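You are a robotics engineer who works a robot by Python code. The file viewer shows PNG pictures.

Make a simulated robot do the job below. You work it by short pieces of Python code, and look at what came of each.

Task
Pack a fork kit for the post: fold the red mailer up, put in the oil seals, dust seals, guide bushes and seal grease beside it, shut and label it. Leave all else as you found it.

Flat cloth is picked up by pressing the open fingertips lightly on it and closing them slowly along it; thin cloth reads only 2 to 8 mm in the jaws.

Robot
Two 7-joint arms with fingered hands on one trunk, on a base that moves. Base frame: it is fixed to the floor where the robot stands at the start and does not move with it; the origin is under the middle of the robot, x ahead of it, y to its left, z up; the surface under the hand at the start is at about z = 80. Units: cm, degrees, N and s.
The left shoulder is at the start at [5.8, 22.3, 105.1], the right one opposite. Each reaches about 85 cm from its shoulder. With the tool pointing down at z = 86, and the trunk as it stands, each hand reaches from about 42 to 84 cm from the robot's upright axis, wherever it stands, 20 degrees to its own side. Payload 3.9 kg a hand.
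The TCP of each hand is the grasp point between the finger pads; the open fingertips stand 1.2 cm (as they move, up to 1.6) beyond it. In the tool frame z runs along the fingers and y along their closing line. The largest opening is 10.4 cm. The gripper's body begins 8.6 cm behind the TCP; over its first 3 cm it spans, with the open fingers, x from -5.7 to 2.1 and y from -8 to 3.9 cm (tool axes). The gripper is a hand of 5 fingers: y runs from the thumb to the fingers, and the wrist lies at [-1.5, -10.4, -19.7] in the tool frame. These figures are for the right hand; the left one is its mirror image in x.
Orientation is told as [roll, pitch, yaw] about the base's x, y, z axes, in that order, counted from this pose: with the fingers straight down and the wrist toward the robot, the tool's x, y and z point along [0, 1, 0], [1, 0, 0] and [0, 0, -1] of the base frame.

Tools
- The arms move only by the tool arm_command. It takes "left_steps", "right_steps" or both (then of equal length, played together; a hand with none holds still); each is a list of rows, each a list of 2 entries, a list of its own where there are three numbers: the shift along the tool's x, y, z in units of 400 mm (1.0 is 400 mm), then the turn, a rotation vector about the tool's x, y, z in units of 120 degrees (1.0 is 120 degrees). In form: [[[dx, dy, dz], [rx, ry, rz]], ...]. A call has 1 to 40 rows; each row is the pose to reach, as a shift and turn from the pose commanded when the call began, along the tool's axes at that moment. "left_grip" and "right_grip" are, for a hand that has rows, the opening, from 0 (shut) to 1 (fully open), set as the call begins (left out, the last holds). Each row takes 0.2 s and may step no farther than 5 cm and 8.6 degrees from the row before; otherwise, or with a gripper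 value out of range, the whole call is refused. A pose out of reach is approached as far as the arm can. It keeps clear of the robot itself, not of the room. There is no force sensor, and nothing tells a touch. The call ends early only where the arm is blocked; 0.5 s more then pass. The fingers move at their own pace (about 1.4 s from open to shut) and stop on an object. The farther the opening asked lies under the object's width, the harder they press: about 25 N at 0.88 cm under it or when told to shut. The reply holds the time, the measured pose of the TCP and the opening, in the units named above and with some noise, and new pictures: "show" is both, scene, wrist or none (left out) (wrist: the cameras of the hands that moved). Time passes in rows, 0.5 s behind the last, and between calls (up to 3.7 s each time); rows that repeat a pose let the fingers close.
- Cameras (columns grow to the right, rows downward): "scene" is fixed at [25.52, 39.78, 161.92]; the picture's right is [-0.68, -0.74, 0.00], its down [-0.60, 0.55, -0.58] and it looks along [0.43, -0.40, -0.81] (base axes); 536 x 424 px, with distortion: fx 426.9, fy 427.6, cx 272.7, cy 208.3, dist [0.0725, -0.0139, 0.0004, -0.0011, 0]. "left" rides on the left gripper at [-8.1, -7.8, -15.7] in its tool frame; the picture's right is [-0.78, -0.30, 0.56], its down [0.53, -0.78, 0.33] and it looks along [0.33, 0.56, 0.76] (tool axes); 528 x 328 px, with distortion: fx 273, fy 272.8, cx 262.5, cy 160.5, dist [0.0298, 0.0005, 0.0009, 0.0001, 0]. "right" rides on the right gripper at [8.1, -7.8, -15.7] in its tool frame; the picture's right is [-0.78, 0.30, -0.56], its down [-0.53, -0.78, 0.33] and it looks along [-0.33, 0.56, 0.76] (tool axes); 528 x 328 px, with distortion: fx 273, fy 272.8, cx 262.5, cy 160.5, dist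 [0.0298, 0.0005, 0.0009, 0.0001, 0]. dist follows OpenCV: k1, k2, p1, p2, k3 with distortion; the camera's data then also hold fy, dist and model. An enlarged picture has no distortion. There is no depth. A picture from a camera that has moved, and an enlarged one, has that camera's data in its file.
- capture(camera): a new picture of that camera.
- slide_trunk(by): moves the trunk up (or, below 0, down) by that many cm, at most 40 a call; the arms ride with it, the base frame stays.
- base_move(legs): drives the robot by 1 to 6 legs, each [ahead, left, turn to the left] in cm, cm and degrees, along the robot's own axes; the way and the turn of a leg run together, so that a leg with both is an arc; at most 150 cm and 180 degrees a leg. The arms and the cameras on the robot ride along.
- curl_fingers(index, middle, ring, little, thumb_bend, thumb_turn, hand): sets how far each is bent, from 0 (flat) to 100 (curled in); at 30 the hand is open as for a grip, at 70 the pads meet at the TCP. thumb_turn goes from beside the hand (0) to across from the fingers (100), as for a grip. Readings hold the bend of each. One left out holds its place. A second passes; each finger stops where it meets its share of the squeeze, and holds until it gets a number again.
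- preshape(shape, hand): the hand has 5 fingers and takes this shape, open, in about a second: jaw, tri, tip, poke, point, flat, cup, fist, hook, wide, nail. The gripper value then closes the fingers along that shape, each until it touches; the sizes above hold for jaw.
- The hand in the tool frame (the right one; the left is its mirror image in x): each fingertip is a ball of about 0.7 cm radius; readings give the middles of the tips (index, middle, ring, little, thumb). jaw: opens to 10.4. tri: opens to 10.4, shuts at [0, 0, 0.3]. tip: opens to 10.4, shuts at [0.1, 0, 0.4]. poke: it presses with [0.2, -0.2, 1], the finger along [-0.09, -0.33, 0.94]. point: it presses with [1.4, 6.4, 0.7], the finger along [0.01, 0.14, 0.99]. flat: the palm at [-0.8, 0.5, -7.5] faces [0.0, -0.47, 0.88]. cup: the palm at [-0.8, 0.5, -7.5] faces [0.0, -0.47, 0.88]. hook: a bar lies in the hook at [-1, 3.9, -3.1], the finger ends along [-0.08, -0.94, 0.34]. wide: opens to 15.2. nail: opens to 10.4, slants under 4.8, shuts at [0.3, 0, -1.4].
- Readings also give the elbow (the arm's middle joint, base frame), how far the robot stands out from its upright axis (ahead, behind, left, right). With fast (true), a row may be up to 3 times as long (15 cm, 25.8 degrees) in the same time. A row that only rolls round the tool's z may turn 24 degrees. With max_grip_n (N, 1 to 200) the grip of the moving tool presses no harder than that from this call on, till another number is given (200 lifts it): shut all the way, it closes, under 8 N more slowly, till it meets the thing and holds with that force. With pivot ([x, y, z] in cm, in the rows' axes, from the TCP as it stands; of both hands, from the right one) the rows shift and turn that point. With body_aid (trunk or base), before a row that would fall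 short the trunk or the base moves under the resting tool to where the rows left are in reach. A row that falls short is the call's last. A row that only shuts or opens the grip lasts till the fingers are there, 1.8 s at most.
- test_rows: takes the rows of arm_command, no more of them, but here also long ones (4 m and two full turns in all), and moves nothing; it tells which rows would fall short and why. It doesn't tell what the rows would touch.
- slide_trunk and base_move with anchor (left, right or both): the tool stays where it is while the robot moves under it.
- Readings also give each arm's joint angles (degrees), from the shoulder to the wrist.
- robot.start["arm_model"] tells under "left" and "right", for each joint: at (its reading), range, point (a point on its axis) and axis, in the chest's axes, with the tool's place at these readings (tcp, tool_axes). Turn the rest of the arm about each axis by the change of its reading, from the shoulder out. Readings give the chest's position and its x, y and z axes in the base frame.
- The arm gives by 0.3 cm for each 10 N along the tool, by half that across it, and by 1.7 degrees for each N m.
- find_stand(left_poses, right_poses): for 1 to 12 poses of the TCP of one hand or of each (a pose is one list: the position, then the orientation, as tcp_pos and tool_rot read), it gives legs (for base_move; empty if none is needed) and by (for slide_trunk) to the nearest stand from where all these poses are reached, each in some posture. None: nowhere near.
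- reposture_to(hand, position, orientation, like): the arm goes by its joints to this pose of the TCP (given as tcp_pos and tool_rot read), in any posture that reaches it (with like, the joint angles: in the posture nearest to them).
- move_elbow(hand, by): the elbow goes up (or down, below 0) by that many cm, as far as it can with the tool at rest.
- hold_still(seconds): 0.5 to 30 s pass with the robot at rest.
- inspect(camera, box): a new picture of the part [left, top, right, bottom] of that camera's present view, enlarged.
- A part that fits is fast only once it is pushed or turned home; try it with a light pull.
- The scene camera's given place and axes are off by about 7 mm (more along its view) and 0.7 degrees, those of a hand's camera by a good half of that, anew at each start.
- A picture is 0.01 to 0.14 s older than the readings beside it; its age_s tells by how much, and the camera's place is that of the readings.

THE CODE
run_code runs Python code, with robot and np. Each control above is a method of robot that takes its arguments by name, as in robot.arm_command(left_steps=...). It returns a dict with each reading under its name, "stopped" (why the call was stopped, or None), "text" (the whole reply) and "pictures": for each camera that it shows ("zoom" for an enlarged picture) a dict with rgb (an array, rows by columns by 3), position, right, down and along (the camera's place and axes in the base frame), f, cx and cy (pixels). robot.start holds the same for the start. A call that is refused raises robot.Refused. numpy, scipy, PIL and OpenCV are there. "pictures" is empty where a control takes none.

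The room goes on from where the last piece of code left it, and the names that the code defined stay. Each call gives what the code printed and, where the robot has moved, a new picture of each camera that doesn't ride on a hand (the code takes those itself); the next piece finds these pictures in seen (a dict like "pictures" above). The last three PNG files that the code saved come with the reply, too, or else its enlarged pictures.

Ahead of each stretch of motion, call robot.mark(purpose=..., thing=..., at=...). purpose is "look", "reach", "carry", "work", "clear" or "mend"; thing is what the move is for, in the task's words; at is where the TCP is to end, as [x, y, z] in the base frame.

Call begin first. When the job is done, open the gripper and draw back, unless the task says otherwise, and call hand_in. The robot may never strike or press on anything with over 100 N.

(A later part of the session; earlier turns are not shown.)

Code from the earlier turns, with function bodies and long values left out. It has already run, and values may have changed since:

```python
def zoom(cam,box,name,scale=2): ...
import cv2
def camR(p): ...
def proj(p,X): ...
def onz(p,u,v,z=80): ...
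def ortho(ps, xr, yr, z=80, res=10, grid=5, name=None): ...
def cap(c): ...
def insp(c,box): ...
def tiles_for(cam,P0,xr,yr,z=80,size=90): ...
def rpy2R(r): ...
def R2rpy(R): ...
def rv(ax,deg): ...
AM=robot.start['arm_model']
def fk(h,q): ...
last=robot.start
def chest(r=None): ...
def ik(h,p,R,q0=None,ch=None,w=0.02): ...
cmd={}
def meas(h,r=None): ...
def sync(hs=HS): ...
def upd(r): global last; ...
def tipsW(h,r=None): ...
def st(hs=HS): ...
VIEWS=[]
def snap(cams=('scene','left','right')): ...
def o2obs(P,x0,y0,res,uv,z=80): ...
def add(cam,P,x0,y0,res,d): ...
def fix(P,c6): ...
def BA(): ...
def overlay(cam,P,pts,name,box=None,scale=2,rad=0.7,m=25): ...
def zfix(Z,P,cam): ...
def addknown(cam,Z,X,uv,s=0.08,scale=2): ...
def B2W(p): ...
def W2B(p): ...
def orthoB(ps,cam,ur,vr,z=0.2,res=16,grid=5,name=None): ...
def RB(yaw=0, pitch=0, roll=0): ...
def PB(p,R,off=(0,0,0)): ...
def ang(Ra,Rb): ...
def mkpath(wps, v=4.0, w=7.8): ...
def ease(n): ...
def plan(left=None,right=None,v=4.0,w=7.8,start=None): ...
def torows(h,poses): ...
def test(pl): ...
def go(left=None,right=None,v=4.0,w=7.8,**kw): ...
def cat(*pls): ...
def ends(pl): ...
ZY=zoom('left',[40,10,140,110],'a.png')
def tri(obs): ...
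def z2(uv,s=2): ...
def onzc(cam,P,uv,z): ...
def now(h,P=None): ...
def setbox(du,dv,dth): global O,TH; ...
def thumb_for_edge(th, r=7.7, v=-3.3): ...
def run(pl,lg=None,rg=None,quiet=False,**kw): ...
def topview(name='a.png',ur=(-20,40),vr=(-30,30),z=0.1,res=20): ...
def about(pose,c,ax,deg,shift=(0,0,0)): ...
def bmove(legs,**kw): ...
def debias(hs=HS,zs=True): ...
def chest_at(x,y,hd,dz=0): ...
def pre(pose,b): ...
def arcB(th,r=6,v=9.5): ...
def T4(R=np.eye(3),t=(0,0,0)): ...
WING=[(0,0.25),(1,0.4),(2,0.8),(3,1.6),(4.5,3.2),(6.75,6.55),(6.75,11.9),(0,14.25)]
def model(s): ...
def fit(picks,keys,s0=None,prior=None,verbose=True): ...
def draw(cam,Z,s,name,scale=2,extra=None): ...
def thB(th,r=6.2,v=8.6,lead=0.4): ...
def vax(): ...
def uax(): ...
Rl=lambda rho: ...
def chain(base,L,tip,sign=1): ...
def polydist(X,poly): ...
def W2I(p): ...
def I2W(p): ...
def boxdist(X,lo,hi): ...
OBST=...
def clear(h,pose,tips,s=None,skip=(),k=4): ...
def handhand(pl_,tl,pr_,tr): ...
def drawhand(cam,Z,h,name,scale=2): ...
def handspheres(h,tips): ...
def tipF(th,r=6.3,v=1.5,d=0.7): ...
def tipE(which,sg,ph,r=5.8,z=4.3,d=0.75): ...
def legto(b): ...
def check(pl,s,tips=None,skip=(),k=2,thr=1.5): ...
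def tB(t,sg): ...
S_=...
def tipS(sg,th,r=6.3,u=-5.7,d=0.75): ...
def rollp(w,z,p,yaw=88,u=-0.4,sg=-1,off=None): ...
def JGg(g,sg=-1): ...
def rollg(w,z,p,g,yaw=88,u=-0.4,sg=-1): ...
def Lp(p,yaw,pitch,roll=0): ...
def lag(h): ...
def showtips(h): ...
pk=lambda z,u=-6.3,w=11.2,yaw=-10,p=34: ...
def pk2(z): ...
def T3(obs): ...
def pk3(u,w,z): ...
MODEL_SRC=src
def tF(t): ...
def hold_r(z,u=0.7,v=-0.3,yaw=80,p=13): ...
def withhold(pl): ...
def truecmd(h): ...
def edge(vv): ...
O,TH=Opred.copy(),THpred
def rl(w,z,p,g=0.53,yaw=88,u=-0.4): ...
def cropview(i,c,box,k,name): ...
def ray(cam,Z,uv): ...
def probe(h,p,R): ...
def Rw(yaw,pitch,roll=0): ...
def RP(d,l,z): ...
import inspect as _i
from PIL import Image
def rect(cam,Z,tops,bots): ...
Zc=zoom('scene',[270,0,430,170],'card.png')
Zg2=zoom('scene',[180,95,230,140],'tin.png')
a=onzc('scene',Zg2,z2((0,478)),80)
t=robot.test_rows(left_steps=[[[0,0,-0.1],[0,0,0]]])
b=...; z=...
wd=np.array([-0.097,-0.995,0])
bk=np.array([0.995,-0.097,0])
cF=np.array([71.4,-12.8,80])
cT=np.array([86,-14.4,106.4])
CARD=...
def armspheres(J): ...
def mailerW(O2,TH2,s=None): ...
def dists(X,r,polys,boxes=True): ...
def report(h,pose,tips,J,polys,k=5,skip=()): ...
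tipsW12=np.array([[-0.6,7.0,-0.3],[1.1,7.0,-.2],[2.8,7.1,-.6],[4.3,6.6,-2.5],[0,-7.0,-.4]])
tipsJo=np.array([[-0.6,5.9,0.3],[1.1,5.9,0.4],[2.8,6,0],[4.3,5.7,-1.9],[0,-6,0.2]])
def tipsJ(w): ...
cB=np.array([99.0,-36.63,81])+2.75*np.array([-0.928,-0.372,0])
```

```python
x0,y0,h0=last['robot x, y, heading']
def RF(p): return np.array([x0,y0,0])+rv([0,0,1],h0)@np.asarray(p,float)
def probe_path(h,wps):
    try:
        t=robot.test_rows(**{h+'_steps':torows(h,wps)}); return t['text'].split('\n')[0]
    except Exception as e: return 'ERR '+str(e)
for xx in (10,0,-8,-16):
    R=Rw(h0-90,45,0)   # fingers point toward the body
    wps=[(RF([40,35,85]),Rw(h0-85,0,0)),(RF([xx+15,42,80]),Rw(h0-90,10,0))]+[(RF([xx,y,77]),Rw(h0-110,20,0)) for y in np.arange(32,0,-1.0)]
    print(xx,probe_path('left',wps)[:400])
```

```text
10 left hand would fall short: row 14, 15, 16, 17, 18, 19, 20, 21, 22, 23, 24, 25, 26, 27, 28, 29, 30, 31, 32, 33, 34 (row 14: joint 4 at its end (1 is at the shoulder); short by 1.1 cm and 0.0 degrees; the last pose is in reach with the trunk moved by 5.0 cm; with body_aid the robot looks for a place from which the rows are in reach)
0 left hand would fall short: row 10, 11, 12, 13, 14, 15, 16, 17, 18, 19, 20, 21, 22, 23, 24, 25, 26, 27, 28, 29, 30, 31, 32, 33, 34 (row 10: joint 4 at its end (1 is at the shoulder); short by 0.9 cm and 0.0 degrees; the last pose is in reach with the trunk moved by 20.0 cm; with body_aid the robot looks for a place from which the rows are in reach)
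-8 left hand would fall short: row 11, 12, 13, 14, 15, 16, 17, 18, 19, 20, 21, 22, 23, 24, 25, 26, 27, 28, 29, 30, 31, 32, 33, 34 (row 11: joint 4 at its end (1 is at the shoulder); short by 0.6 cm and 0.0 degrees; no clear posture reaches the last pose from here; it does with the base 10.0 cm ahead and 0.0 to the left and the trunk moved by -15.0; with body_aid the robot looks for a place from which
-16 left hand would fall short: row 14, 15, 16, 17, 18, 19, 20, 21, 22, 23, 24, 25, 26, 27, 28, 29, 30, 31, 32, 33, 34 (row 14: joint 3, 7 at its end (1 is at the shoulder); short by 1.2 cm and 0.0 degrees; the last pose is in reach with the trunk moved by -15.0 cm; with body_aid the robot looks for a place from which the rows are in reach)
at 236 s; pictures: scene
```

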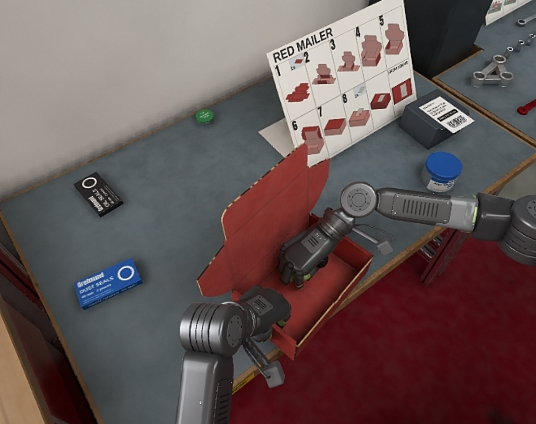

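```python
for xx,yw in ((6,-110),(0,-120),(-8,-125),(-16,-130)):
    wps=[(RF([45,30,85]),Rw(h0-85,15,0)),(RF([xx+25,30,78]),Rw(h0-100,35,0))]+[(RF([xx,y,76]),Rw(h0+yw,50,0)) for y in np.arange(26,-2,-1.0)]
    print(xx,probe_path('left',wps)[:520])
```

```text
6 every row is in reach
0 left hand would fall short: row 15, 16, 17, 18, 19, 20, 21, 22, 23, 24, 25, 26, 27, 28, 29, 30 (row 15: the arm would meet the robot's body; short by 0.6 cm and 0.0 degrees; the last pose is in reach with the trunk moved by 15.0 cm; with body_aid the robot looks for a place from which the rows are in reach)
-8 left hand would fall short: row 15, 16, 17, 18, 19, 20, 21, 22, 23, 24, 25, 26, 27, 28, 29, 30 (row 15: the arm would meet the robot's body; short by 0.6 cm and 0.0 degrees; no clear posture reaches the last pose from here; it does with the base -7.1 cm ahead and 7.1 to the left and the trunk moved by 15.0; with body_aid the robot looks for a place from which the rows are in reach)
-16 left hand would fall short: row 20, 21, 22, 23, 24, 25, 26, 27, 28, 29, 30 (row 20: the arm would meet the robot's body; short by 0.8 cm and 0.0 degrees; no clear posture reaches the last pose from here; it does with the base 10.0 cm ahead and 0.0 to the left; it does with the tool turned by [6.0, -24.0, 16.0] degrees about the base axes; with body_aid the robot looks for a place from which the rows are in reach)
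at 236 s; pictures: scene
```

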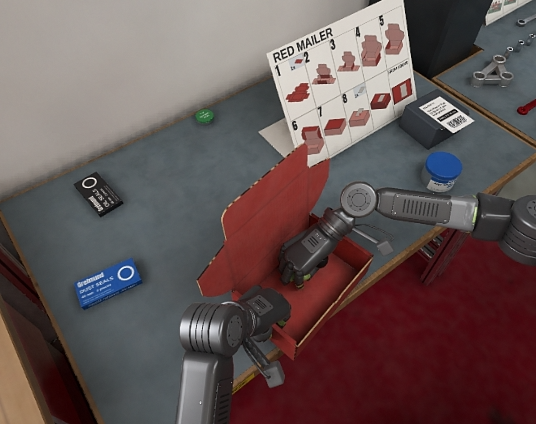

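```python
WO=np.array([1.5,-10.4,-19.7])
def shoulder(b,dz=0,h='left'):
    cp,cR=chest_at(*b,dz); p=np.array(AM[h]['point'][1]); return cp+cR@p
def elbowJ(S,W,sw,h='left'):
    d=np.linalg.norm(W-S); a,b=32.8,30.3
    if d>a+b-0.3: return None
    e=(W-S)/d; x=(a*a-b*b+d*d)/(2*d); r=np.sqrt(a*a-x*x)
    o=np.cross([0,0,1],e); o/=np.linalg.norm(o); dn=np.cross(o,e)
    if dn[2]>0: dn=-dn
    if h=='right': o=-o
    E=S+e*x+r*(o*np.cos(np.radians(sw))+dn*np.sin(np.radians(sw)))
    J=np.zeros((7,3)); J[1]=S; J[3]=E; J[5]=W; return J
def armclear(J,polys):
    A_,ra,na=armspheres(J); D=dists(A_,ra,polys); n=min(D,key=lambda k:D[k].min()); return round(float(D[n].min()),1),n
q,e,J=ik('left',*cmd['left']); print(J[[1,3,5]],shoulder(last['robot x, y, heading']))
G1=(lambda R:(cB+[0,0,0.6]-0.6*R[:,0],R))(Rw(-68.2,6,-14))
nB=np.array([-0.372,0.928,0])
for rol in (35,45,55):
  for sg in (1,-1):
    R=Rw(-158.2,0,sg*rol); p=cB+nB*1.0+[0,0,0.2]
    print(sg*rol,(p+R@WO).round(1),report('left',(p,R),tipsJ(8),None,CARD,5))
print((G1[0]+G1[1]@WO),report('left',G1,tipsW12,None,CARD,5))
```

```text
[[ -2.05  38.6  105.13]
 [ 25.78  50.48  92.42]
 [ 46.12  31.18 103.94]] [ -2.05  38.6  105.13]
35 [102.  -23.5  98.2] {'wall:wrist': -1.0, 'table:index3': -0.1, 'foot:index2': 2.1, 'leg:index1': 3.4, 'board:wrist': 12.9}
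-35 [110.4 -44.5  96.5] {'wall:wrist': -9.5, 'table:ring3': -1.1, 'foot:middle2': 2.6, 'leg:middle2': 4.0, 'board:index1': 16.7}
45 [101.  -20.9  96.2] {'table:index3': -0.2, 'wall:wrist': 0.3, 'foot:index2': 2.0, 'leg:index1': 3.0, 'board:wrist': 12.8}
-45 [111.3 -46.8  94.1] {'wall:wrist': -8.4, 'table:ring3': -1.5, 'foot:middle2': 2.6, 'leg:middle2': 4.0, 'board:index1': 17.0}
55 [100.1 -18.7  93.7] {'table:index3': -0.2, 'wall:wrist': 1.4, 'foot:index2': 1.8, 'leg:index1': 2.8, 'board:wrist': 13.0}
-55 [112.  -48.6  91.3] {'wall:flange': -8.1, 'table:little3': -2.0, 'foot:middle2': 2.5, 'leg:middle2': 4.0, 'board:index2': 17.3}
[ 97.11 -24.12  99.31] {'table:thumb3': 0.6, 'wall:little2': 1.4, 'leg:cam': 3.6, 'foot:thumb3': 4.2, 'board:cam': 4.4}
at 236 s; pictures: none, as the robot has not moved
```

```python
W1=G1[0]+G1[1]@WO
for zs in (105,97):
  print('shoulder z',zs)
  for sy in (22,18,14,10,6):
    row=[]
    for sx in (44,47,50,53):
        S=np.array([sx,sy,zs]); o=[]
        for sw in (0,35,70):
            J=elbowJ(S,W1,sw); o.append(None if J is None else armclear(J,CARD)[0])
        row.append((round(np.linalg.norm(S-W1)),o))
    print(sy,row)
# what the trunk does when lowered: use find_stand
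for G in (G1,):
    r=robot.find_stand(left_poses=[list(G[0])+list(R2rpy(G[1]))]); print(r['text'])
print([ (np.round(v['r']['chest position'],1).tolist(),v['r']['trunk travel left (down, up)'],v['r']['robot x, y, heading']) for v in VIEWS[:40:4]])
```

```text
shoulder z 105
22 [(71, [None, None, None]), (68, [None, None, None]), (66, [None, None, None]), (64, [None, None, None])]
18 [(68, [None, None, None]), (66, [None, None, None]), (63, [None, None, None]), (61, [1.9, 2.2, 0.9])]
14 [(66, [None, None, None]), (63, [None, None, None]), (61, [1.1, 1.5, -0.2]), (59, [3.2, 3.6, 1.6])]
10 [(63, [None, None, None]), (61, [0.0, 0.1, -1.7]), (58, [2.1, 2.6, -0.1]), (56, [3.9, 4.4, 1.6])]
6 [(61, [-1.3, -1.8, -3.4]), (59, [0.8, 1.1, -1.9]), (56, [2.6, 3.1, -0.3]), (54, [4.2, 4.8, 1.3])]
shoulder z 97
22 [(70, [None, None, None]), (68, [None, None, None]), (66, [None, None, None]), (64, [None, None, None])]
18 [(68, [None, None, None]), (66, [None, None, None]), (63, [None, None, None]), (61, [2.9, 3.3, 1.8])]
14 [(65, [None, None, None]), (63, [None, None, None]), (61, [2.1, 2.6, 0.4]), (58, [4.1, 4.8, 1.7])]
10 [(63, [None, None, None]), (61, [1.0, 1.1, -1.4]), (58, [3.0, 3.8, 0.9]), (56, [4.8, 4.6, -0.8])]
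6 [(61, [-0.8, -0.8, -3.3]), (59, [1.7, 2.1, -1.0]), (56, [3.4, 4.4, -0.7]), (53, [5.0, 3.4, -2.7])]
legs: [[37.5, -45.0, 0.0], [0.0, 0.0, -30.0]]
by: 0.0
[([1.9, 0.1, 106.1], [-17.5, 21.6], [-0.37, -0.01, 0.3]), ([2.7, 14.0, 106.2], [-17.5, 21.6], [0.73, 14.35, -5.5]), ([2.6, 13.9, 106.2], [-17.5, 21.6], [0.73, 14.36, -5.5]), ([2.8, 13.9, 106.2], [-17.5, 21.6], [0.73, 14.36, -5.5]), ([-2.5, 13.3, 106.1], [-17.6, 21.6], [-4.09, 13.58, -20.3]), ([-2.4, 13.2, 106.2], [-17.6, 21.6], [-4.09, 13.58, -20.4]), ([-2.4, 13.2, 106.1], [-17.6, 21.6], [-4.09, 13.58, -20.3]), ([-12.9, 16.8, 106.1], [-17.5, 21.6], [-14.54, 16.96, -2.2]), ([-12.9, 16.6, 106.0], [-17.5, 21.6], [-14.54, 16.95, -2.1]), ([-12.9, 16.6, 105.9], [-17.5, 21.6], [-14.54, 16.95, -2.2])]
at 236 s; pictures: scene
```

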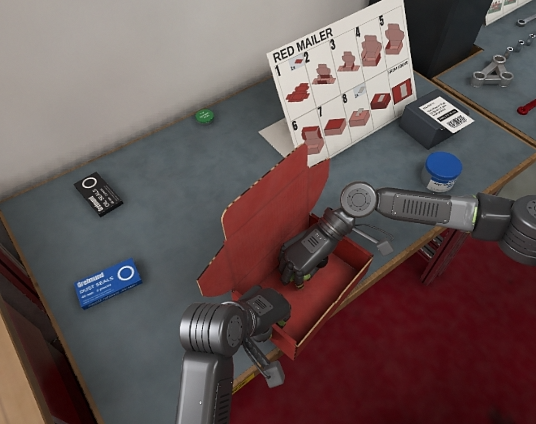

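```python
OBST.pop('dust',None)
BOXP=(54.0,-14.5,-48.0)
def inbox(p,bp=None):
    bp=bp or BOXP; return rv([0,0,1],bp[2])@np.asarray(p,float)+[bp[0],bp[1],80]
POL=dict(CARD); POL.update({'m_'+k:v for k,v in mailerW(BOXP[:2],BOXP[2]).items()})
qn=np.array(last['left_joint angles'])
poses={'oil':(np.array([98.8,27.65,81.3]),Rw(-90,0,0)),
 'dustA':(np.array([77.1,37.0,81.3]),Rw(-13,0,0)),'dustB':(np.array([77.3,38.4,81.3]),Rw(-193,0,0)),
 'tin':(np.array([103.0,-6.9,81.4]),Rw(-96,0,8)),'bush':G1,
 'plV':(inbox([-0.8,-4,1.6]),Rw(BOXP[2]-90,0,0)),'plVup':(inbox([-0.8,-4,12]),Rw(BOXP[2]-90,0,0)),'plV2':(inbox([-0.8,5,1.6]),Rw(BOXP[2]-90,0,0)),
 'plU':(inbox([0,-4,1.6]),Rw(BOXP[2],0,0)),'plUup':(inbox([0,-4,12]),Rw(BOXP[2],0,0))}
for b in [(27.5,10,-72),(24,22,-50),(26,16,-62)]:
    print(b,shoulder(b))
    for n,(p,R) in poses.items():
        q,e,J=ik('left',p,R,qn,chest_at(*b)); 
        print('  ',n,round(e,1),q.round(0),J[3].round(0),report('left',(p,R),tipsJ(7),J,POL,3,skip=('table','m_base')))
print(POL.keys())
```

```text
(27.5, 10, -72) [ 50.62  11.14 105.13]
   oil 0.0 [120. 130. -91.  60. 108. -95. -85.] [70. 37. 98.] {'wall:wrist': 6.7, 'cabinet:wrist': 11.6, 'm_F:upper': 16.6}
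   dustA 5.8 [  39.  147. -139.  132.  -62.  -39.  172.] [ 64.  31. 128.] {'cabinet:palm': 9.9, 'm_F:upper': 16.6, 'm_sl:upper': 16.6}
   dustB 1.2 [  81.  147. -103.  100.  106. -103. -172.] [ 61.  41. 113.] {'cabinet:cam': 8.9, 'm_F:upper': 16.6, 'm_sl:upper': 16.6}
   tin 0.0 [ 18.  56.  42.  73.  65. -95. -61.] [78. 16. 88.] {'wall:palm': 0.4, 'foot:index2': 11.2, 'm_sl:upper': 12.6}
   bush 0.0 [ 68.  52. -35.  51.  77. -59.  -9.] [80.  1. 96.] {'wall:little1': 1.8, 'board:fore': 2.8, 'leg:cam': 3.6}
   plV 0.0 [ 45.  59. -39. 143.  73. -73.   3.] [80.  9. 92.] {'m_ir:middle1': 0.2, 'm_eBr:middle1': 0.6, 'm_eFr:middle1': 0.8}
   plVup 0.0 [ 66.  56. -34. 142.  92. -85.  12.] [81.  3. 96.] {'m_wl:fore': 3.1, 'm_T:wrist': 3.5, 'm_L:palm': 3.6}
   plV2 0.8 [ 66.  92. -67. 144.  94. -47. -19.] [ 82.  20. 105.] {'m_il:thumb1': -0.8, 'm_eFl:thumb1': -0.3, 'm_sl:thumb1': -0.1}
   plU 2.1 [ 109.   29. -109.  144.   62. -104.  138.] [ 73. -12. 109.] {'m_T:fore': -2.3, 'm_L:fore': 0.2, 'm_B:middle1': 0.7}
   plUup 1.5 [ 126.   34.  -95.  144.   86. -104.  130.] [ 74.  -8. 118.] {'m_L:middle1': 1.4, 'm_B:middle2': 4.3, 'm_F:thumb3': 4.4}
(24, 22, -50) [ 45.    31.72 105.13]
   oil 0.0 [ 28.  70.   6.  63.  95. -87. -65.] [72. 48. 95.] {'cabinet:fore': 3.3, 'wall:wrist': 6.7, 'm_F:upper': 33.3}
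   dustA 0.0 [ -16.   25.   68.  142.   44. -104.   13.] [49. 51. 79.] {'cabinet:fore': -0.1, 'wall:middle1': 28.2, 'm_sl:cam': 31.7}
   dustB 0.0 [  62.  103.  -68.  103.  117. -104. -143.] [ 67.  56. 109.] {'cabinet:cam': 8.9, 'wall:wrist': 19.5, 'm_F:upper': 33.3}
   tin 1.0 [ 92.  26. -38.   8.  74. -69. -76.] [ 74.  18. 103.] {'wall:palm': 0.4, 'foot:index2': 11.2, 'leg:index2': 16.3}
   bush 10.9 [ 91.   4. -50.   7.  78. -37. -24.] [ 67.   7. 101.] {'board:fore': -1.4, 'wall:little1': 1.8, 'm_wl:fore': 2.2}
   plV 0.0 [ 68.  17. -55.  97.  75. -81. -22.] [69. 16. 90.] {'m_ir:middle1': 0.2, 'm_eBr:middle1': 0.6, 'm_eFr:middle1': 0.8}
   plVup 0.0 [ 80.  14. -51.  96.  82. -88. -16.] [70. 13. 95.] {'m_T:wrist': 3.5, 'm_L:palm': 3.6, 'm_ir:middle3': 3.8}
   plV2 0.0 [ 65.  30. -50. 104.  82. -82. -28.] [72. 22. 90.] {'m_il:thumb1': -0.8, 'm_eFl:thumb1': -0.3, 'm_sl:thumb1': -0.1}
   plU 0.0 [  80.   10.  -78.  108.   36. -104.   86.] [68. 11. 95.] {'m_B:middle1': 0.7, 'm_F:thumb1': 0.8, 'm_L:ring1': 2.3}
   plUup 0.0 [ 100.   10.  -79.  107.   56. -104.   91.] [ 69.   9. 106.] {'m_L:middle1': 1.4, 'm_B:middle2': 4.3, 'm_F:thumb3': 4.4}
(26, 16, -62) [ 48.57  21.14 105.13]
   oil 0.0 [ -13.   59.   69.   68.   82. -104.  -72.] [72. 40. 91.] {'wall:wrist': 6.7, 'cabinet:fore': 8.8, 'm_F:upper': 23.8}
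   dustA 1.8 [  33.  147. -112.  137.  -53.  -27.  172.] [ 60.  40. 129.] {'cabinet:palm': 9.9, 'm_F:upper': 23.8, 'm_sl:upper': 23.8}
   dustB 0.0 [  80.  130.  -93.  106.  112. -103. -158.] [ 63.  50. 112.] {'cabinet:cam': 8.9, 'wall:wrist': 19.5, 'm_F:upper': 23.8}
   tin 0.0 [ 61.  65. -33.  57.  90. -71. -56.] [80. 24. 97.] {'wall:palm': 0.4, 'foot:index2': 11.2, 'leg:index2': 16.3}
   bush 2.7 [ 91.  21. -45.   8.  80. -50. -30.] [ 72.  -1. 102.] {'board:fore': -1.8, 'm_wl:fore': 0.3, 'wall:little1': 1.8}
   plV 0.0 [ 57.  37. -47. 123.  73. -81.  -8.] [75. 12. 88.] {'m_ir:middle1': 0.2, 'm_eBr:middle1': 0.6, 'm_eFr:middle1': 0.8}
   plVup 0.0 [ 73.  35. -44. 122.  85. -89.  -0.] [76.  7. 94.] {'m_T:wrist': 3.5, 'm_L:palm': 3.6, 'm_ir:middle3': 3.8}
   plV2 0.0 [ 52.  56. -41. 128.  85. -74. -18.] [79. 21. 92.] {'m_il:thumb1': -0.8, 'm_eFl:thumb1': -0.3, 'm_sl:thumb1': -0.1}
   plU 0.0 [  95.   26.  -94.  131.   50. -105.  115.] [ 74.   1. 103.] {'m_B:middle1': 0.7, 'm_F:thumb1': 0.8, 'm_L:ring1': 2.3}
   plUup 0.0 [ 113.   27.  -88.  130.   70. -104.  113.] [ 74.   1. 112.] {'m_L:middle1': 1.4, 'm_B:middle2': 4.3, 'm_F:thumb3': 4.4}
dict_keys(['board', 'foot', 'leg', 'm_base', 'm_F', 'm_eFl', 'm_eFr', 'm_B', 'm_eBl', 'm_eBr', 'm_L', 'm_T', 'm_wl', 'm_sl', 'm_il', 'm_wr', 'm_sr', 'm_ir'])
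at 236 s; pictures: none, as the robot has not moved
```

```python
pts=np.array([[50,62,89],[60,66,89],[70,62,89],[50,70,100]])
found=[]
for i,v in enumerate(VIEWS):
    for c in ('left','right'):
        if c in v:
            uv=proj(v[c],pts); ok=((uv[:,0]>0)&(uv[:,0]<528)&(uv[:,1]>0)&(uv[:,1]<328)).sum()
            if ok>=2: found.append((i,c,int(ok)))
print(len(VIEWS),found)
sel=found[::max(1,len(found)//6)][:6]
ims=[np.asarray(VIEWS[i][c]['rgb']).astype('uint8').copy() for i,c,_ in sel]
for im,(i,c,_) in zip(ims,sel):
    for u in proj(VIEWS[i][c],pts): cv2.circle(im,(int(u[0]),int(u[1])),3,(255,255,0),-1)
if ims:
    while len(ims)%2: ims.append(ims[-1]*0)
    Image.fromarray(np.vstack([np.hstack(ims[k:k+2]) for k in range(0,len(ims),2)])).save('cab.png')
Zk=zoom('scene',[0,210,160,424],'cab2.png',1)
print(WING,T4)
```

```text
45 [(0, 'left', 4), (1, 'left', 3), (35, 'right', 2), (36, 'right', 2), (37, 'right', 3), (39, 'right', 4), (40, 'right', 3), (41, 'right', 3)]
[(0, 0.25), (1, 0.4), (2, 0.8), (3, 1.6), (4.5, 3.2), (6.75, 6.55), (6.75, 11.9), (0, 14.25)] <function T4 at 0x7f213e8feac0>
at 236 s; pictures: cab.png, cab2.png
```

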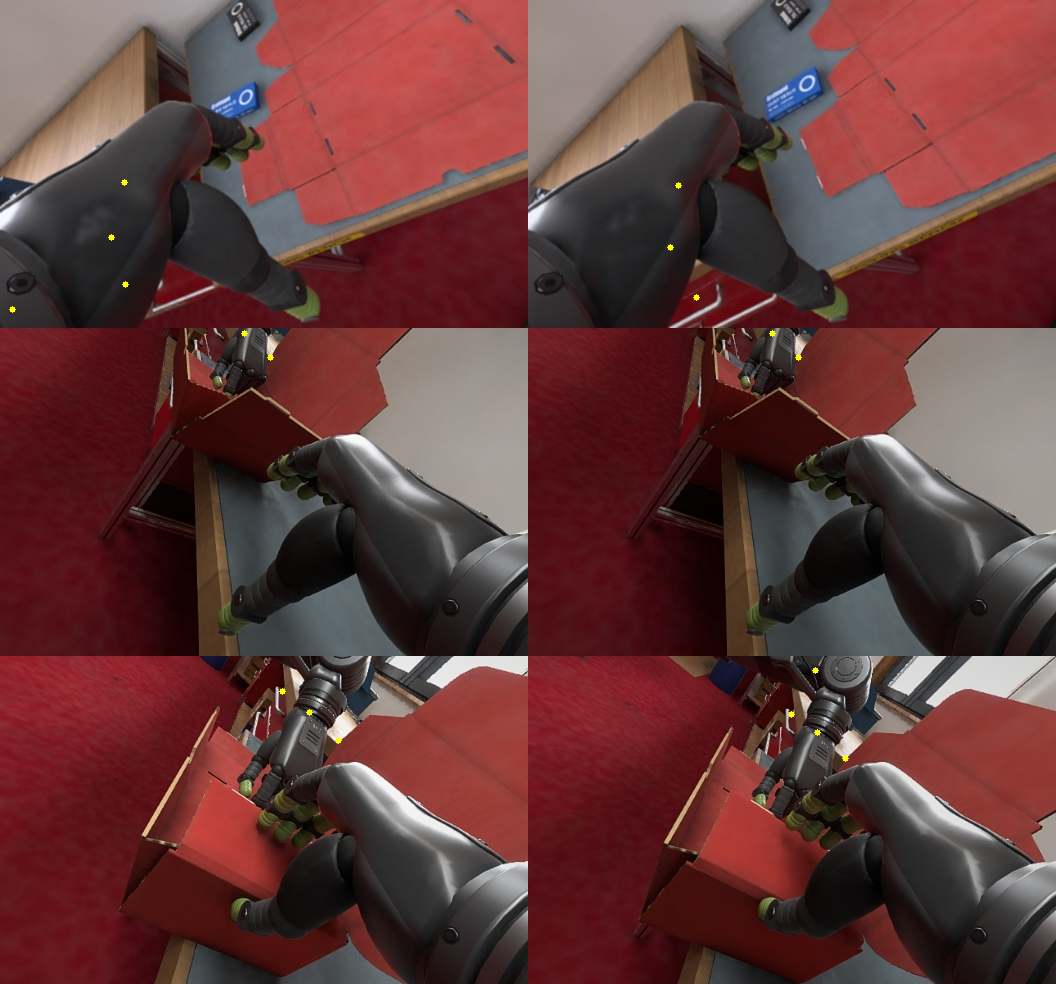

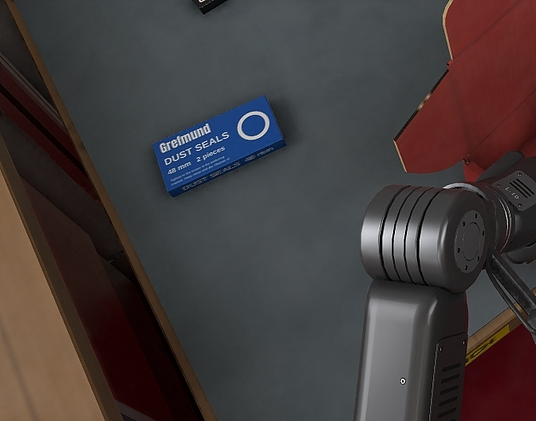

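```python
Zb=zoom('scene',[180,135,400,365],'b.png')
draw('scene',Zb,S_,'b2.png')
Zt=zoom('scene',[405,140,485,205],'tub.png')
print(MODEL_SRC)
```

```text
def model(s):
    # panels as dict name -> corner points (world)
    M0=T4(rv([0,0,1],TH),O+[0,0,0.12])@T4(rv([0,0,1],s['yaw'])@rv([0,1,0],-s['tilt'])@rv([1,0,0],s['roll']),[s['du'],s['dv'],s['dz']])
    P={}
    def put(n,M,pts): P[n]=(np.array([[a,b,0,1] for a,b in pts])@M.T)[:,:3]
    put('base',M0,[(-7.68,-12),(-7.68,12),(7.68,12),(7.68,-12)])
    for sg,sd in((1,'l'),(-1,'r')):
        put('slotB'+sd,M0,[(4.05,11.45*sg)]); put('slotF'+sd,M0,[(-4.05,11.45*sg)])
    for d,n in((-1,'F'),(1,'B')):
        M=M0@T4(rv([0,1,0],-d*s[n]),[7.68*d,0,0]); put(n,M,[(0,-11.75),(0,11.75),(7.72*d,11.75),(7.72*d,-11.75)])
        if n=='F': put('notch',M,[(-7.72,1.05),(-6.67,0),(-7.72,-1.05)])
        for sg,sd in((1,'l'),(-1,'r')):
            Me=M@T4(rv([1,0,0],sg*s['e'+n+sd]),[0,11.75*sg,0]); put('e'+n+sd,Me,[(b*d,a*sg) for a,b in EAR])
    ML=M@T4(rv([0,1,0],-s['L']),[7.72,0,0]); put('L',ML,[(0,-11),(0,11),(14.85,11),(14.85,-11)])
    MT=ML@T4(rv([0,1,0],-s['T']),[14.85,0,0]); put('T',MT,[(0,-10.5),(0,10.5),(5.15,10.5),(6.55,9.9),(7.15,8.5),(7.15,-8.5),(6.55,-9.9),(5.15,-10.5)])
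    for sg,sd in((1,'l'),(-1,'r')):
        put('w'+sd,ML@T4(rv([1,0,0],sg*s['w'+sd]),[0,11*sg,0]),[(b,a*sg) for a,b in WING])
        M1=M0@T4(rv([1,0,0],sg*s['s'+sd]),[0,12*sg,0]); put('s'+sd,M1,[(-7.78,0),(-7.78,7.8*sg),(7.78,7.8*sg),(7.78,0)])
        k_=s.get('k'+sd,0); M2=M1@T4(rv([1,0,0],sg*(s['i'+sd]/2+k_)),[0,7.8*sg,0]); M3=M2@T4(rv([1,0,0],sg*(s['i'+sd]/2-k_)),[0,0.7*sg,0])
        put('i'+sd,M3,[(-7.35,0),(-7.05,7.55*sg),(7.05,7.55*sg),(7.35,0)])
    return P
at 236 s; pictures: b.png, b2.png, tub.png
```

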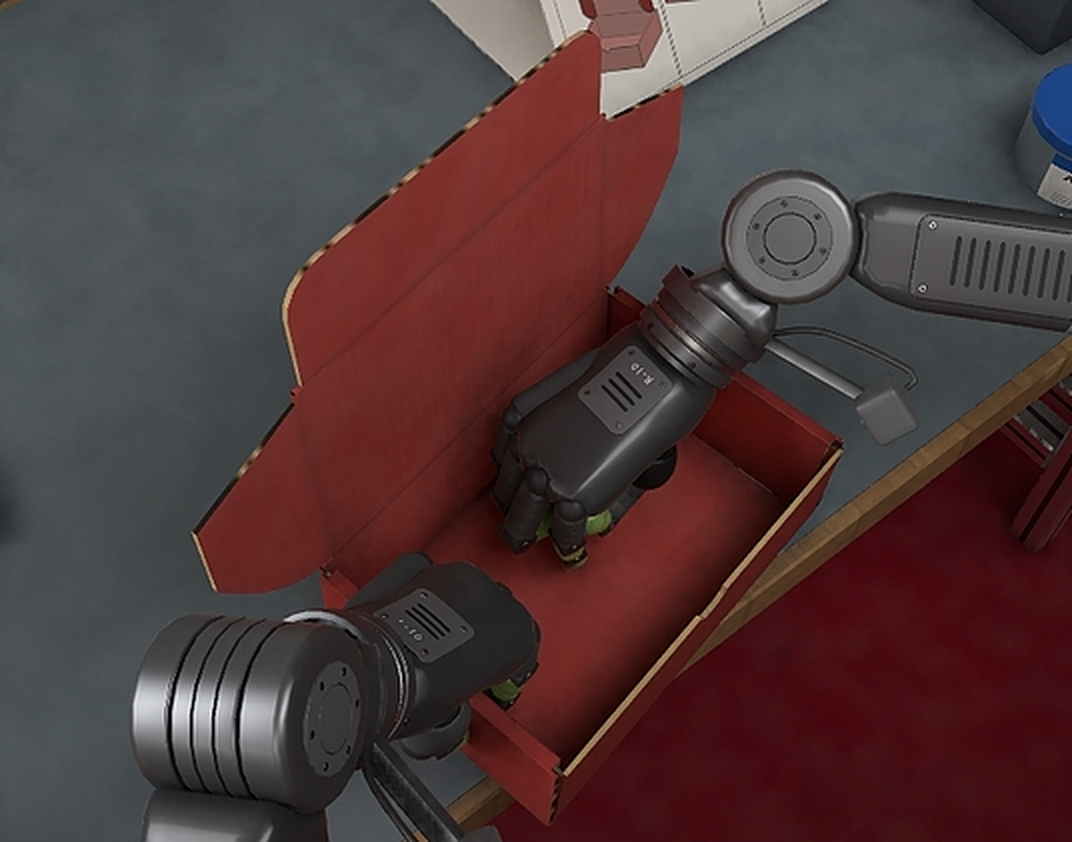

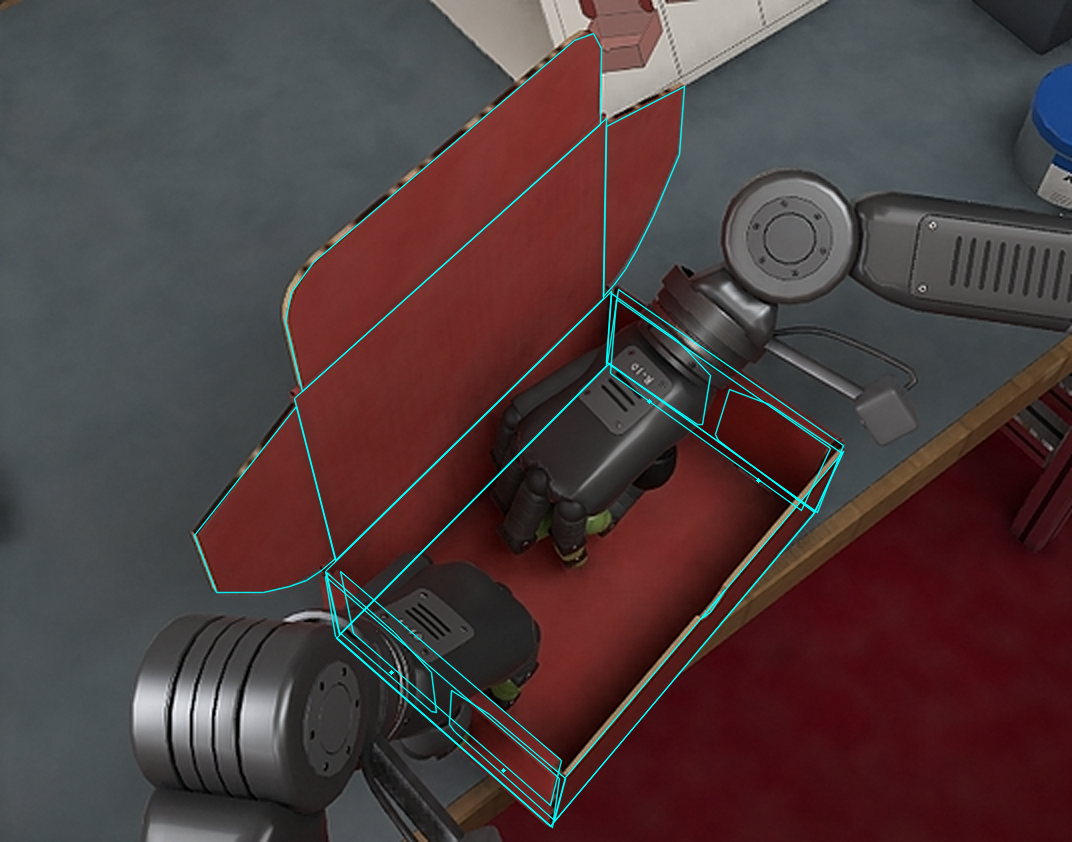

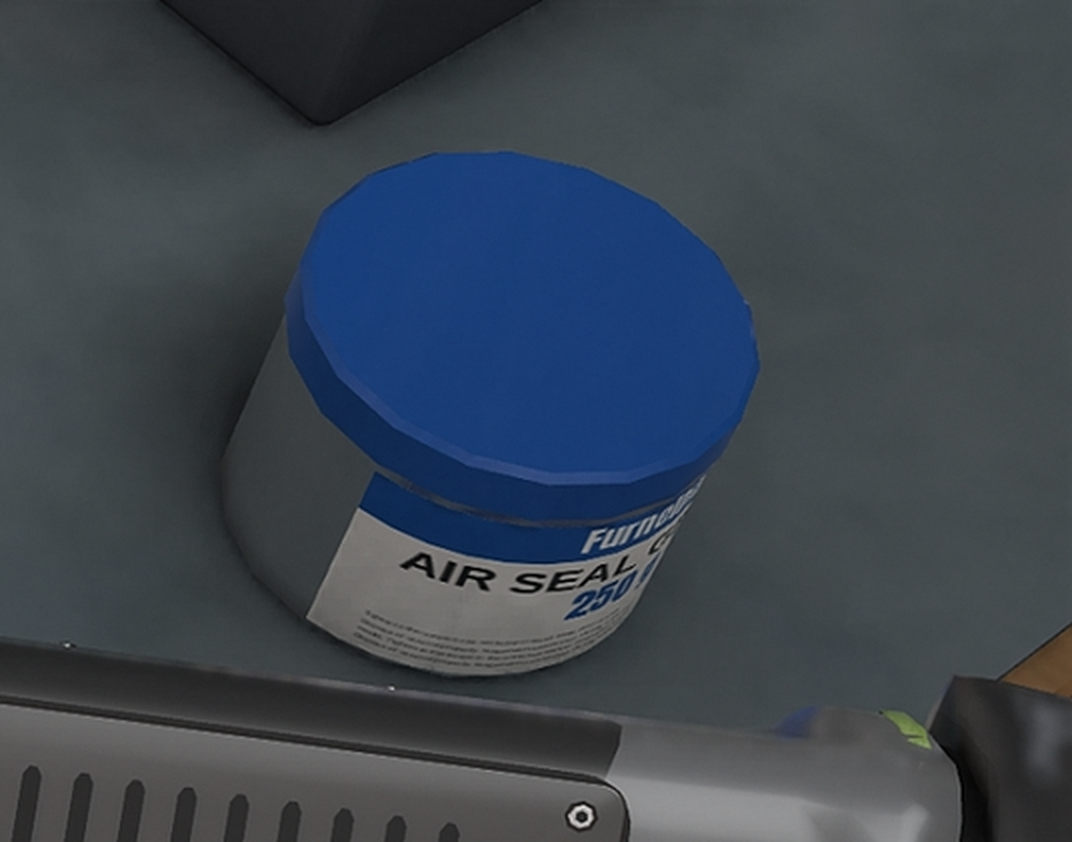

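```python
def circ(P):
    P=np.array(P)[:,:2]; A=np.c_[2*P,np.ones(len(P))]; x=np.linalg.lstsq(A,(P**2).sum(1),rcond=None)[0]; return x[:2],np.sqrt(x[2]+x[0]**2+x[1]**2)
print(circ([onzc('scene',Zt,z2(u),80) for u in [(222,480),(250,570),(310,625),(400,668),(480,678),(570,655),(630,595)]]))
for z in (87,88): print(z,circ([onzc('scene',Zt,z2(u),z) for u in [(302,290),(322,215),(440,153),(585,168),(700,240),(757,345),(715,430),(555,475),(400,425)]]))
print('disp corner',onzc('scene',Zt,z2((320,127)),80))
setbox(0.05,0.15,0)
tl=truecmd('left'); tr=truecmd('right'); print(tl-cmd['left'][0],tr-cmd['right'][0])
PIN=(W2B(cmd['left'][0]),rv([0,0,1],-TH)@cmd['left'][1]); print(PIN[0])
def pinchat(bp): Q=rv([0,0,1],bp[2]); return (Q@PIN[0]+[bp[0],bp[1],80],Q@PIN[1])
pr,Rr=cmd['right']
r1=(pr+[0,0,4]-0.5*uax if False else pr+B2W([-0.7,0,4])-O,Rr)
r2=(pr+B2W([-3,-2,11.5])-O,Rr)
r3=(np.array([38,-3,97.]),Rw(70,15,0))
r4=(np.array([31,-8,97.]),Rw(55,15,0))
plA=plan(right=[r1,r2],v=3.5)
plA={'right':plA['right'],'left':[cmd['left']]*len(plA['right'])}
BP1=(48.5,6.0,-20.0)
bps=[np.array([O[0],O[1],TH])*(1-t)+np.array(BP1)*t+np.array([1.5,0,0])*4*t*(1-t) for t in np.linspace(0,1,6)[1:]]
plR=plan(right=[r1,r2,r3,r4],v=4.0); n=len(plR['right']); print(n,[W2B(p).round(1).tolist() for p,_ in plR['right']])
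plL=plan(left=[pinchat(b) for b in bps],v=1.6,w=4); print(len(plL['left']))
k=6; N=max(n,k+len(plL['left']))
pl={'right':plR['right']+[plR['right'][-1]]*(N-n),'left':[cmd['left']]*k+plL['left']}
pl['left']+= [pl['left'][-1]]*(N-len(pl['left']))
def boxfromleft(pose):
    Q=pose[1]@PIN[1].T; th=np.degrees(np.arctan2(Q[1,0],Q[0,0])); c=pose[0]-Q@PIN[0]; return c[0],c[1],th
for i in range(N):
    bp=boxfromleft(pl['left'][i]); M=mailerW(bp[:2],bp[2])
    print(i,np.round(bp,1),report('right',pl['right'][i],last['right_fingertips'],None,M,2),handhand(pl['left'][i],last['left_fingertips'],pl['right'][i],last['right_fingertips']))
test(pl);
```

```text
(array([ 47.84, -36.49]), np.float64(3.8880524842167516))
87 (array([ 47.56, -35.41]), np.float64(3.954595146495402))
88 (array([ 47.26, -34.41]), np.float64(3.902201145348763))
disp corner [ 55.33 -43.46  80.  ]
box [48.99  9.32 80.  ] 6.0406582618676214
[ 0.05  0.16 -0.02] [ 0.   -0.03 -0.08]
[-2.05 11.6   4.22]
10 [[0.7, 0.3, 2.3], [-0.0, 0.2, 5.9], [-1.2, -0.9, 10.2], [-2.9, -2.5, 12.9], [-5.5, -5.1, 14.9], [-8.7, -8.2, 16.4], [-12.1, -11.0, 17.0], [-15.6, -13.2, 17.0], [-18.3, -14.7, 17.0], [-19.7, -15.3, 17.0]]
7
0 [49.   9.3  6. ] {'base:index3': 1.2, 'table:index3': 1.5} ('middle1', 'index1', 3.4)
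1 [49.   9.3  6. ] {'L:palm': 2.6, 'B:little1': 3.5} ('middle1', 'index1', 3.8)
2 [49.   9.3  6. ] {'L:palm': 4.1, 'ir:thumb1': 5.4} ('middle1', 'index1', 6.1)
3 [49.   9.3  6. ] {'F:index3': 5.8, 'L:palm': 6.0} ('middle1', 'index1', 8.8)
4 [49.   9.3  6. ] {'F:index3': 6.4, 'ir:index3': 8.0} ('index1', 'index1', 12.5)
5 [49.   9.3  6. ] {'F:index3': 7.7, 'ir:index3': 8.1} ('index1', 'index1', 16.6)
6 [49.4  9.   3.9] {'F:index3': 9.4, 'sr:index3': 9.4} ('index1', 'index1', 20.5)
7 [50.   8.5 -0.3] {'F:index2': 11.3, 'sr:index2': 11.4} ('index1', 'index1', 24.1)
8 [50.2  7.9 -5.2] {'sr:index2': 12.7, 'F:index2': 12.8} ('index1', 'index1', 26.9)
9 [ 50.1   7.3 -10. ] {'sr:index2': 13.1, 'F:index2': 13.2} ('index1', 'index1', 28.2)
10 [ 49.5   6.7 -14.9] {'sr:index2': 12.3, 'F:index2': 12.4} ('index1', 'index1', 27.9)
11 [ 48.8   6.2 -18.3] {'sr:index2': 11.7, 'F:index2': 11.8} ('index1', 'index1', 27.5)
12 [ 48.5   6.  -20. ] {'sr:index2': 11.4, 'F:index2': 11.6} ('index1', 'index1', 27.3)
every row is in reach
left fingertips at the last pose, as now bent (base frame): [[49.6, 16.9, 83.9], [51.2, 16.3, 83.9], [52.7, 15.6, 84.3], [54.1, 15.2, 85.4], [50.9, 18.5, 84.1]]
right fingertips at the last pose, as now bent (base frame): [[30.2, -8.5, 96.8], [30.8, -9.9, 101.3], [31.8, -11.3, 102.0], [32.7, -12.2, 102.5], [29.7, -8.9, 100.8]]
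at 236 s; pictures: scene
```

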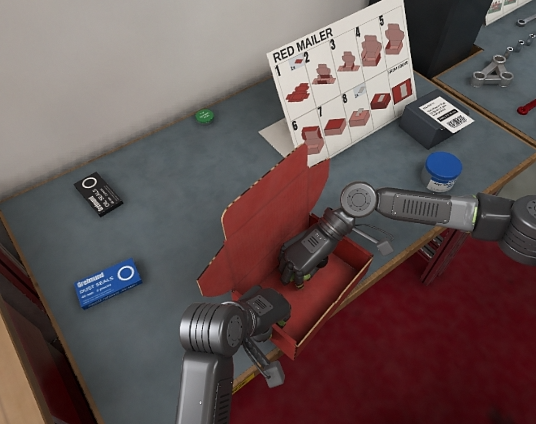

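```python
for i in range(k,N): pl['left'][i]=(pl['left'][i][0]+[0,0,0.15],pl['left'][i][1])
robot.mark(purpose='carry',thing='red mailer',at=[float(x) for x in pl['left'][-1][0]])
r=run(pl)
print(last['left_elbow'],last['right_elbow'])
bp=boxfromleft(meas('left')); O=np.array([bp[0],bp[1],80.]); TH=bp[2]; print(O,TH)
Zb=zoom('scene',[180,135,400,365],'b.png'); draw('scene',Zb,S_,'b2.png')
```

```text
right [31.07 -8.07 96.98] [  0.5 -15.6  54.9] err [ 0.07 -0.07 -0.02] open 0.0 q [108.  86. -81. 126. 116. -53. -19.]
left [50.62 17.68 84.45] [   0.1    0.3 -110.6] err [0.08 0.08 0.08] open 0.79 q [ 83.  10. -51.  51.  89. -95. -71.]
[29.6, 41.45, 96.95] [-0.51, -38.8, 105.9]
[48.47  6.12 80.  ] -20.600523596914773
at 240 s; pictures: scene, b.png, b2.png
```

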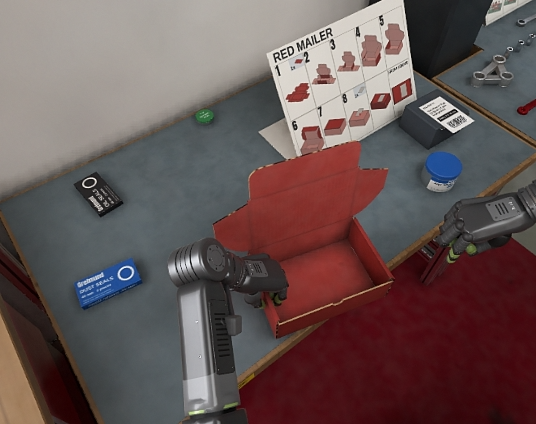

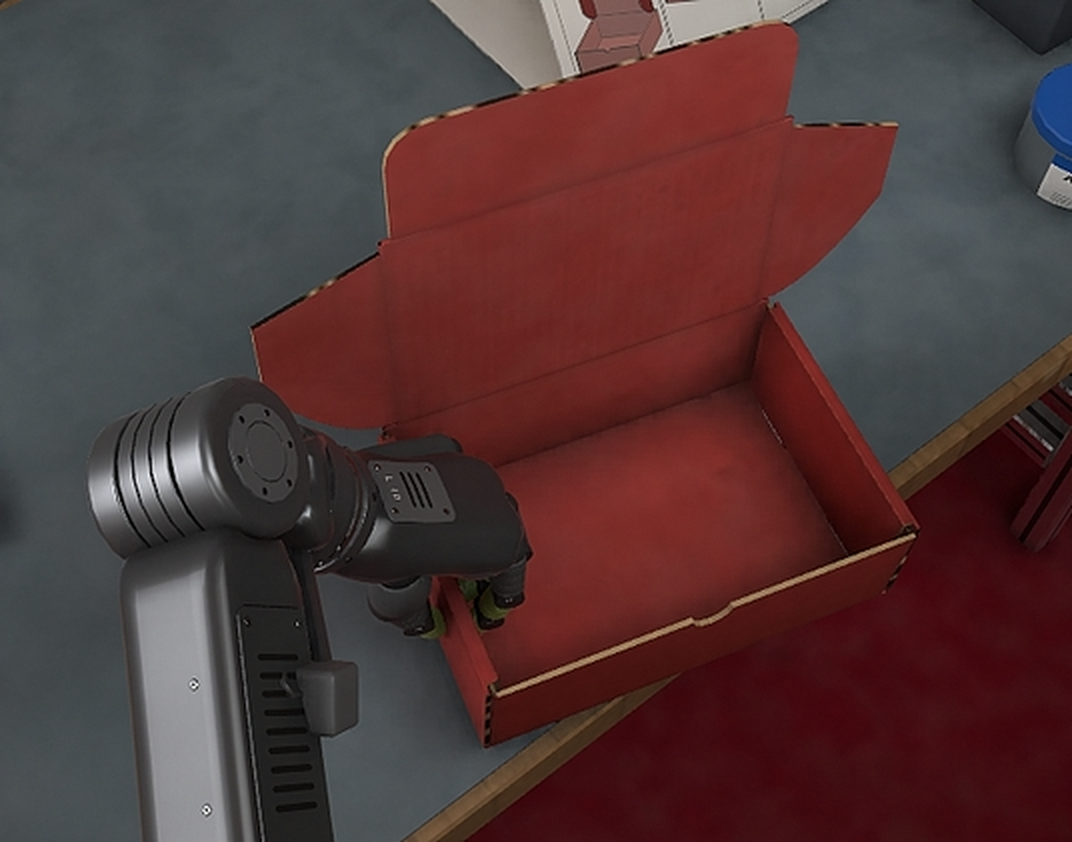

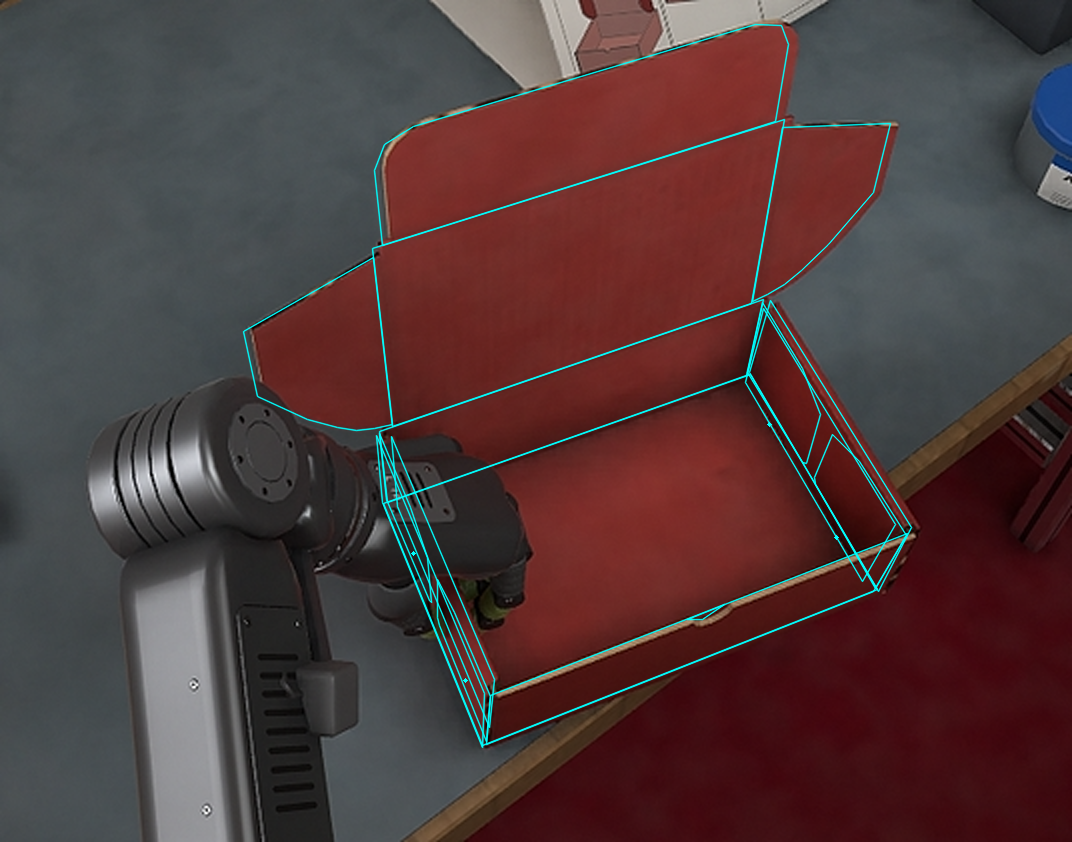

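```python
setbox(0,-0.3,0)
BOXP=(54.0,-14.7,-48.0); S1=(16.5,13.0,-45.0)
rel=rv([0,0,1],-S1[2])@[BOXP[0]-S1[0],BOXP[1]-S1[1],0]; hM=TH-(BOXP[2]-S1[2])
Mxy=O-rv([0,0,1],hM)@rel; Mst=(Mxy[0],Mxy[1],hM); print(rel,Mst,legto(Mst))
q,e,J=ik('left',*cmd['left'],None,chest_at(*Mst)); print(q.round(0),e,J[3])
robot.mark(purpose='carry',thing='red mailer',at=[float(x) for x in pinchat(BOXP)[0]])
r=bmove([legto(Mst)],anchor='left')
print(last['left_elbow'],last['stands out'])
cmd['left']=(truecmd('left'),meas('left')[1]); print(cmd['left'][0])
Zb=zoom('scene',[180,135,400,365],'b.png'); draw('scene',Zb,S_,'b2.png')
```

```text
box [48.37  5.84 80.  ] -20.600523596914773
[46.1   6.93  0.  ] (np.float64(2.326174895132148), np.float64(13.173256003607104), np.float64(-17.600523596914773)) [11.72707622269221, -1.3506445306039336, -15.400523596914773]
[ 61.  49. -39. 106.  98. -89. -45.] 0.0012742535250306322 [39.66 49.85 92.23]
base [2.74, 13.19, -17.4]
left [50.54 17.83 84.33] [   0.3    0.2 -110.9] err [-0.    0.23 -0.04] open 0.8 q [ 60.  49. -38. 106.  98. -90. -46.]
right [ 34.5  -20.92  97.2 ] [  0.5 -15.5  39.6] err [-0.38  0.02  0.2 ] open 0.0 q [107.  86. -82. 126. 116. -52. -19.]
[39.65, 50.08, 92.02] [51.6, 42.4, 54.1, 61.6]
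[50.66 17.8  84.34]
at 243 s; pictures: scene, b.png, b2.png
```

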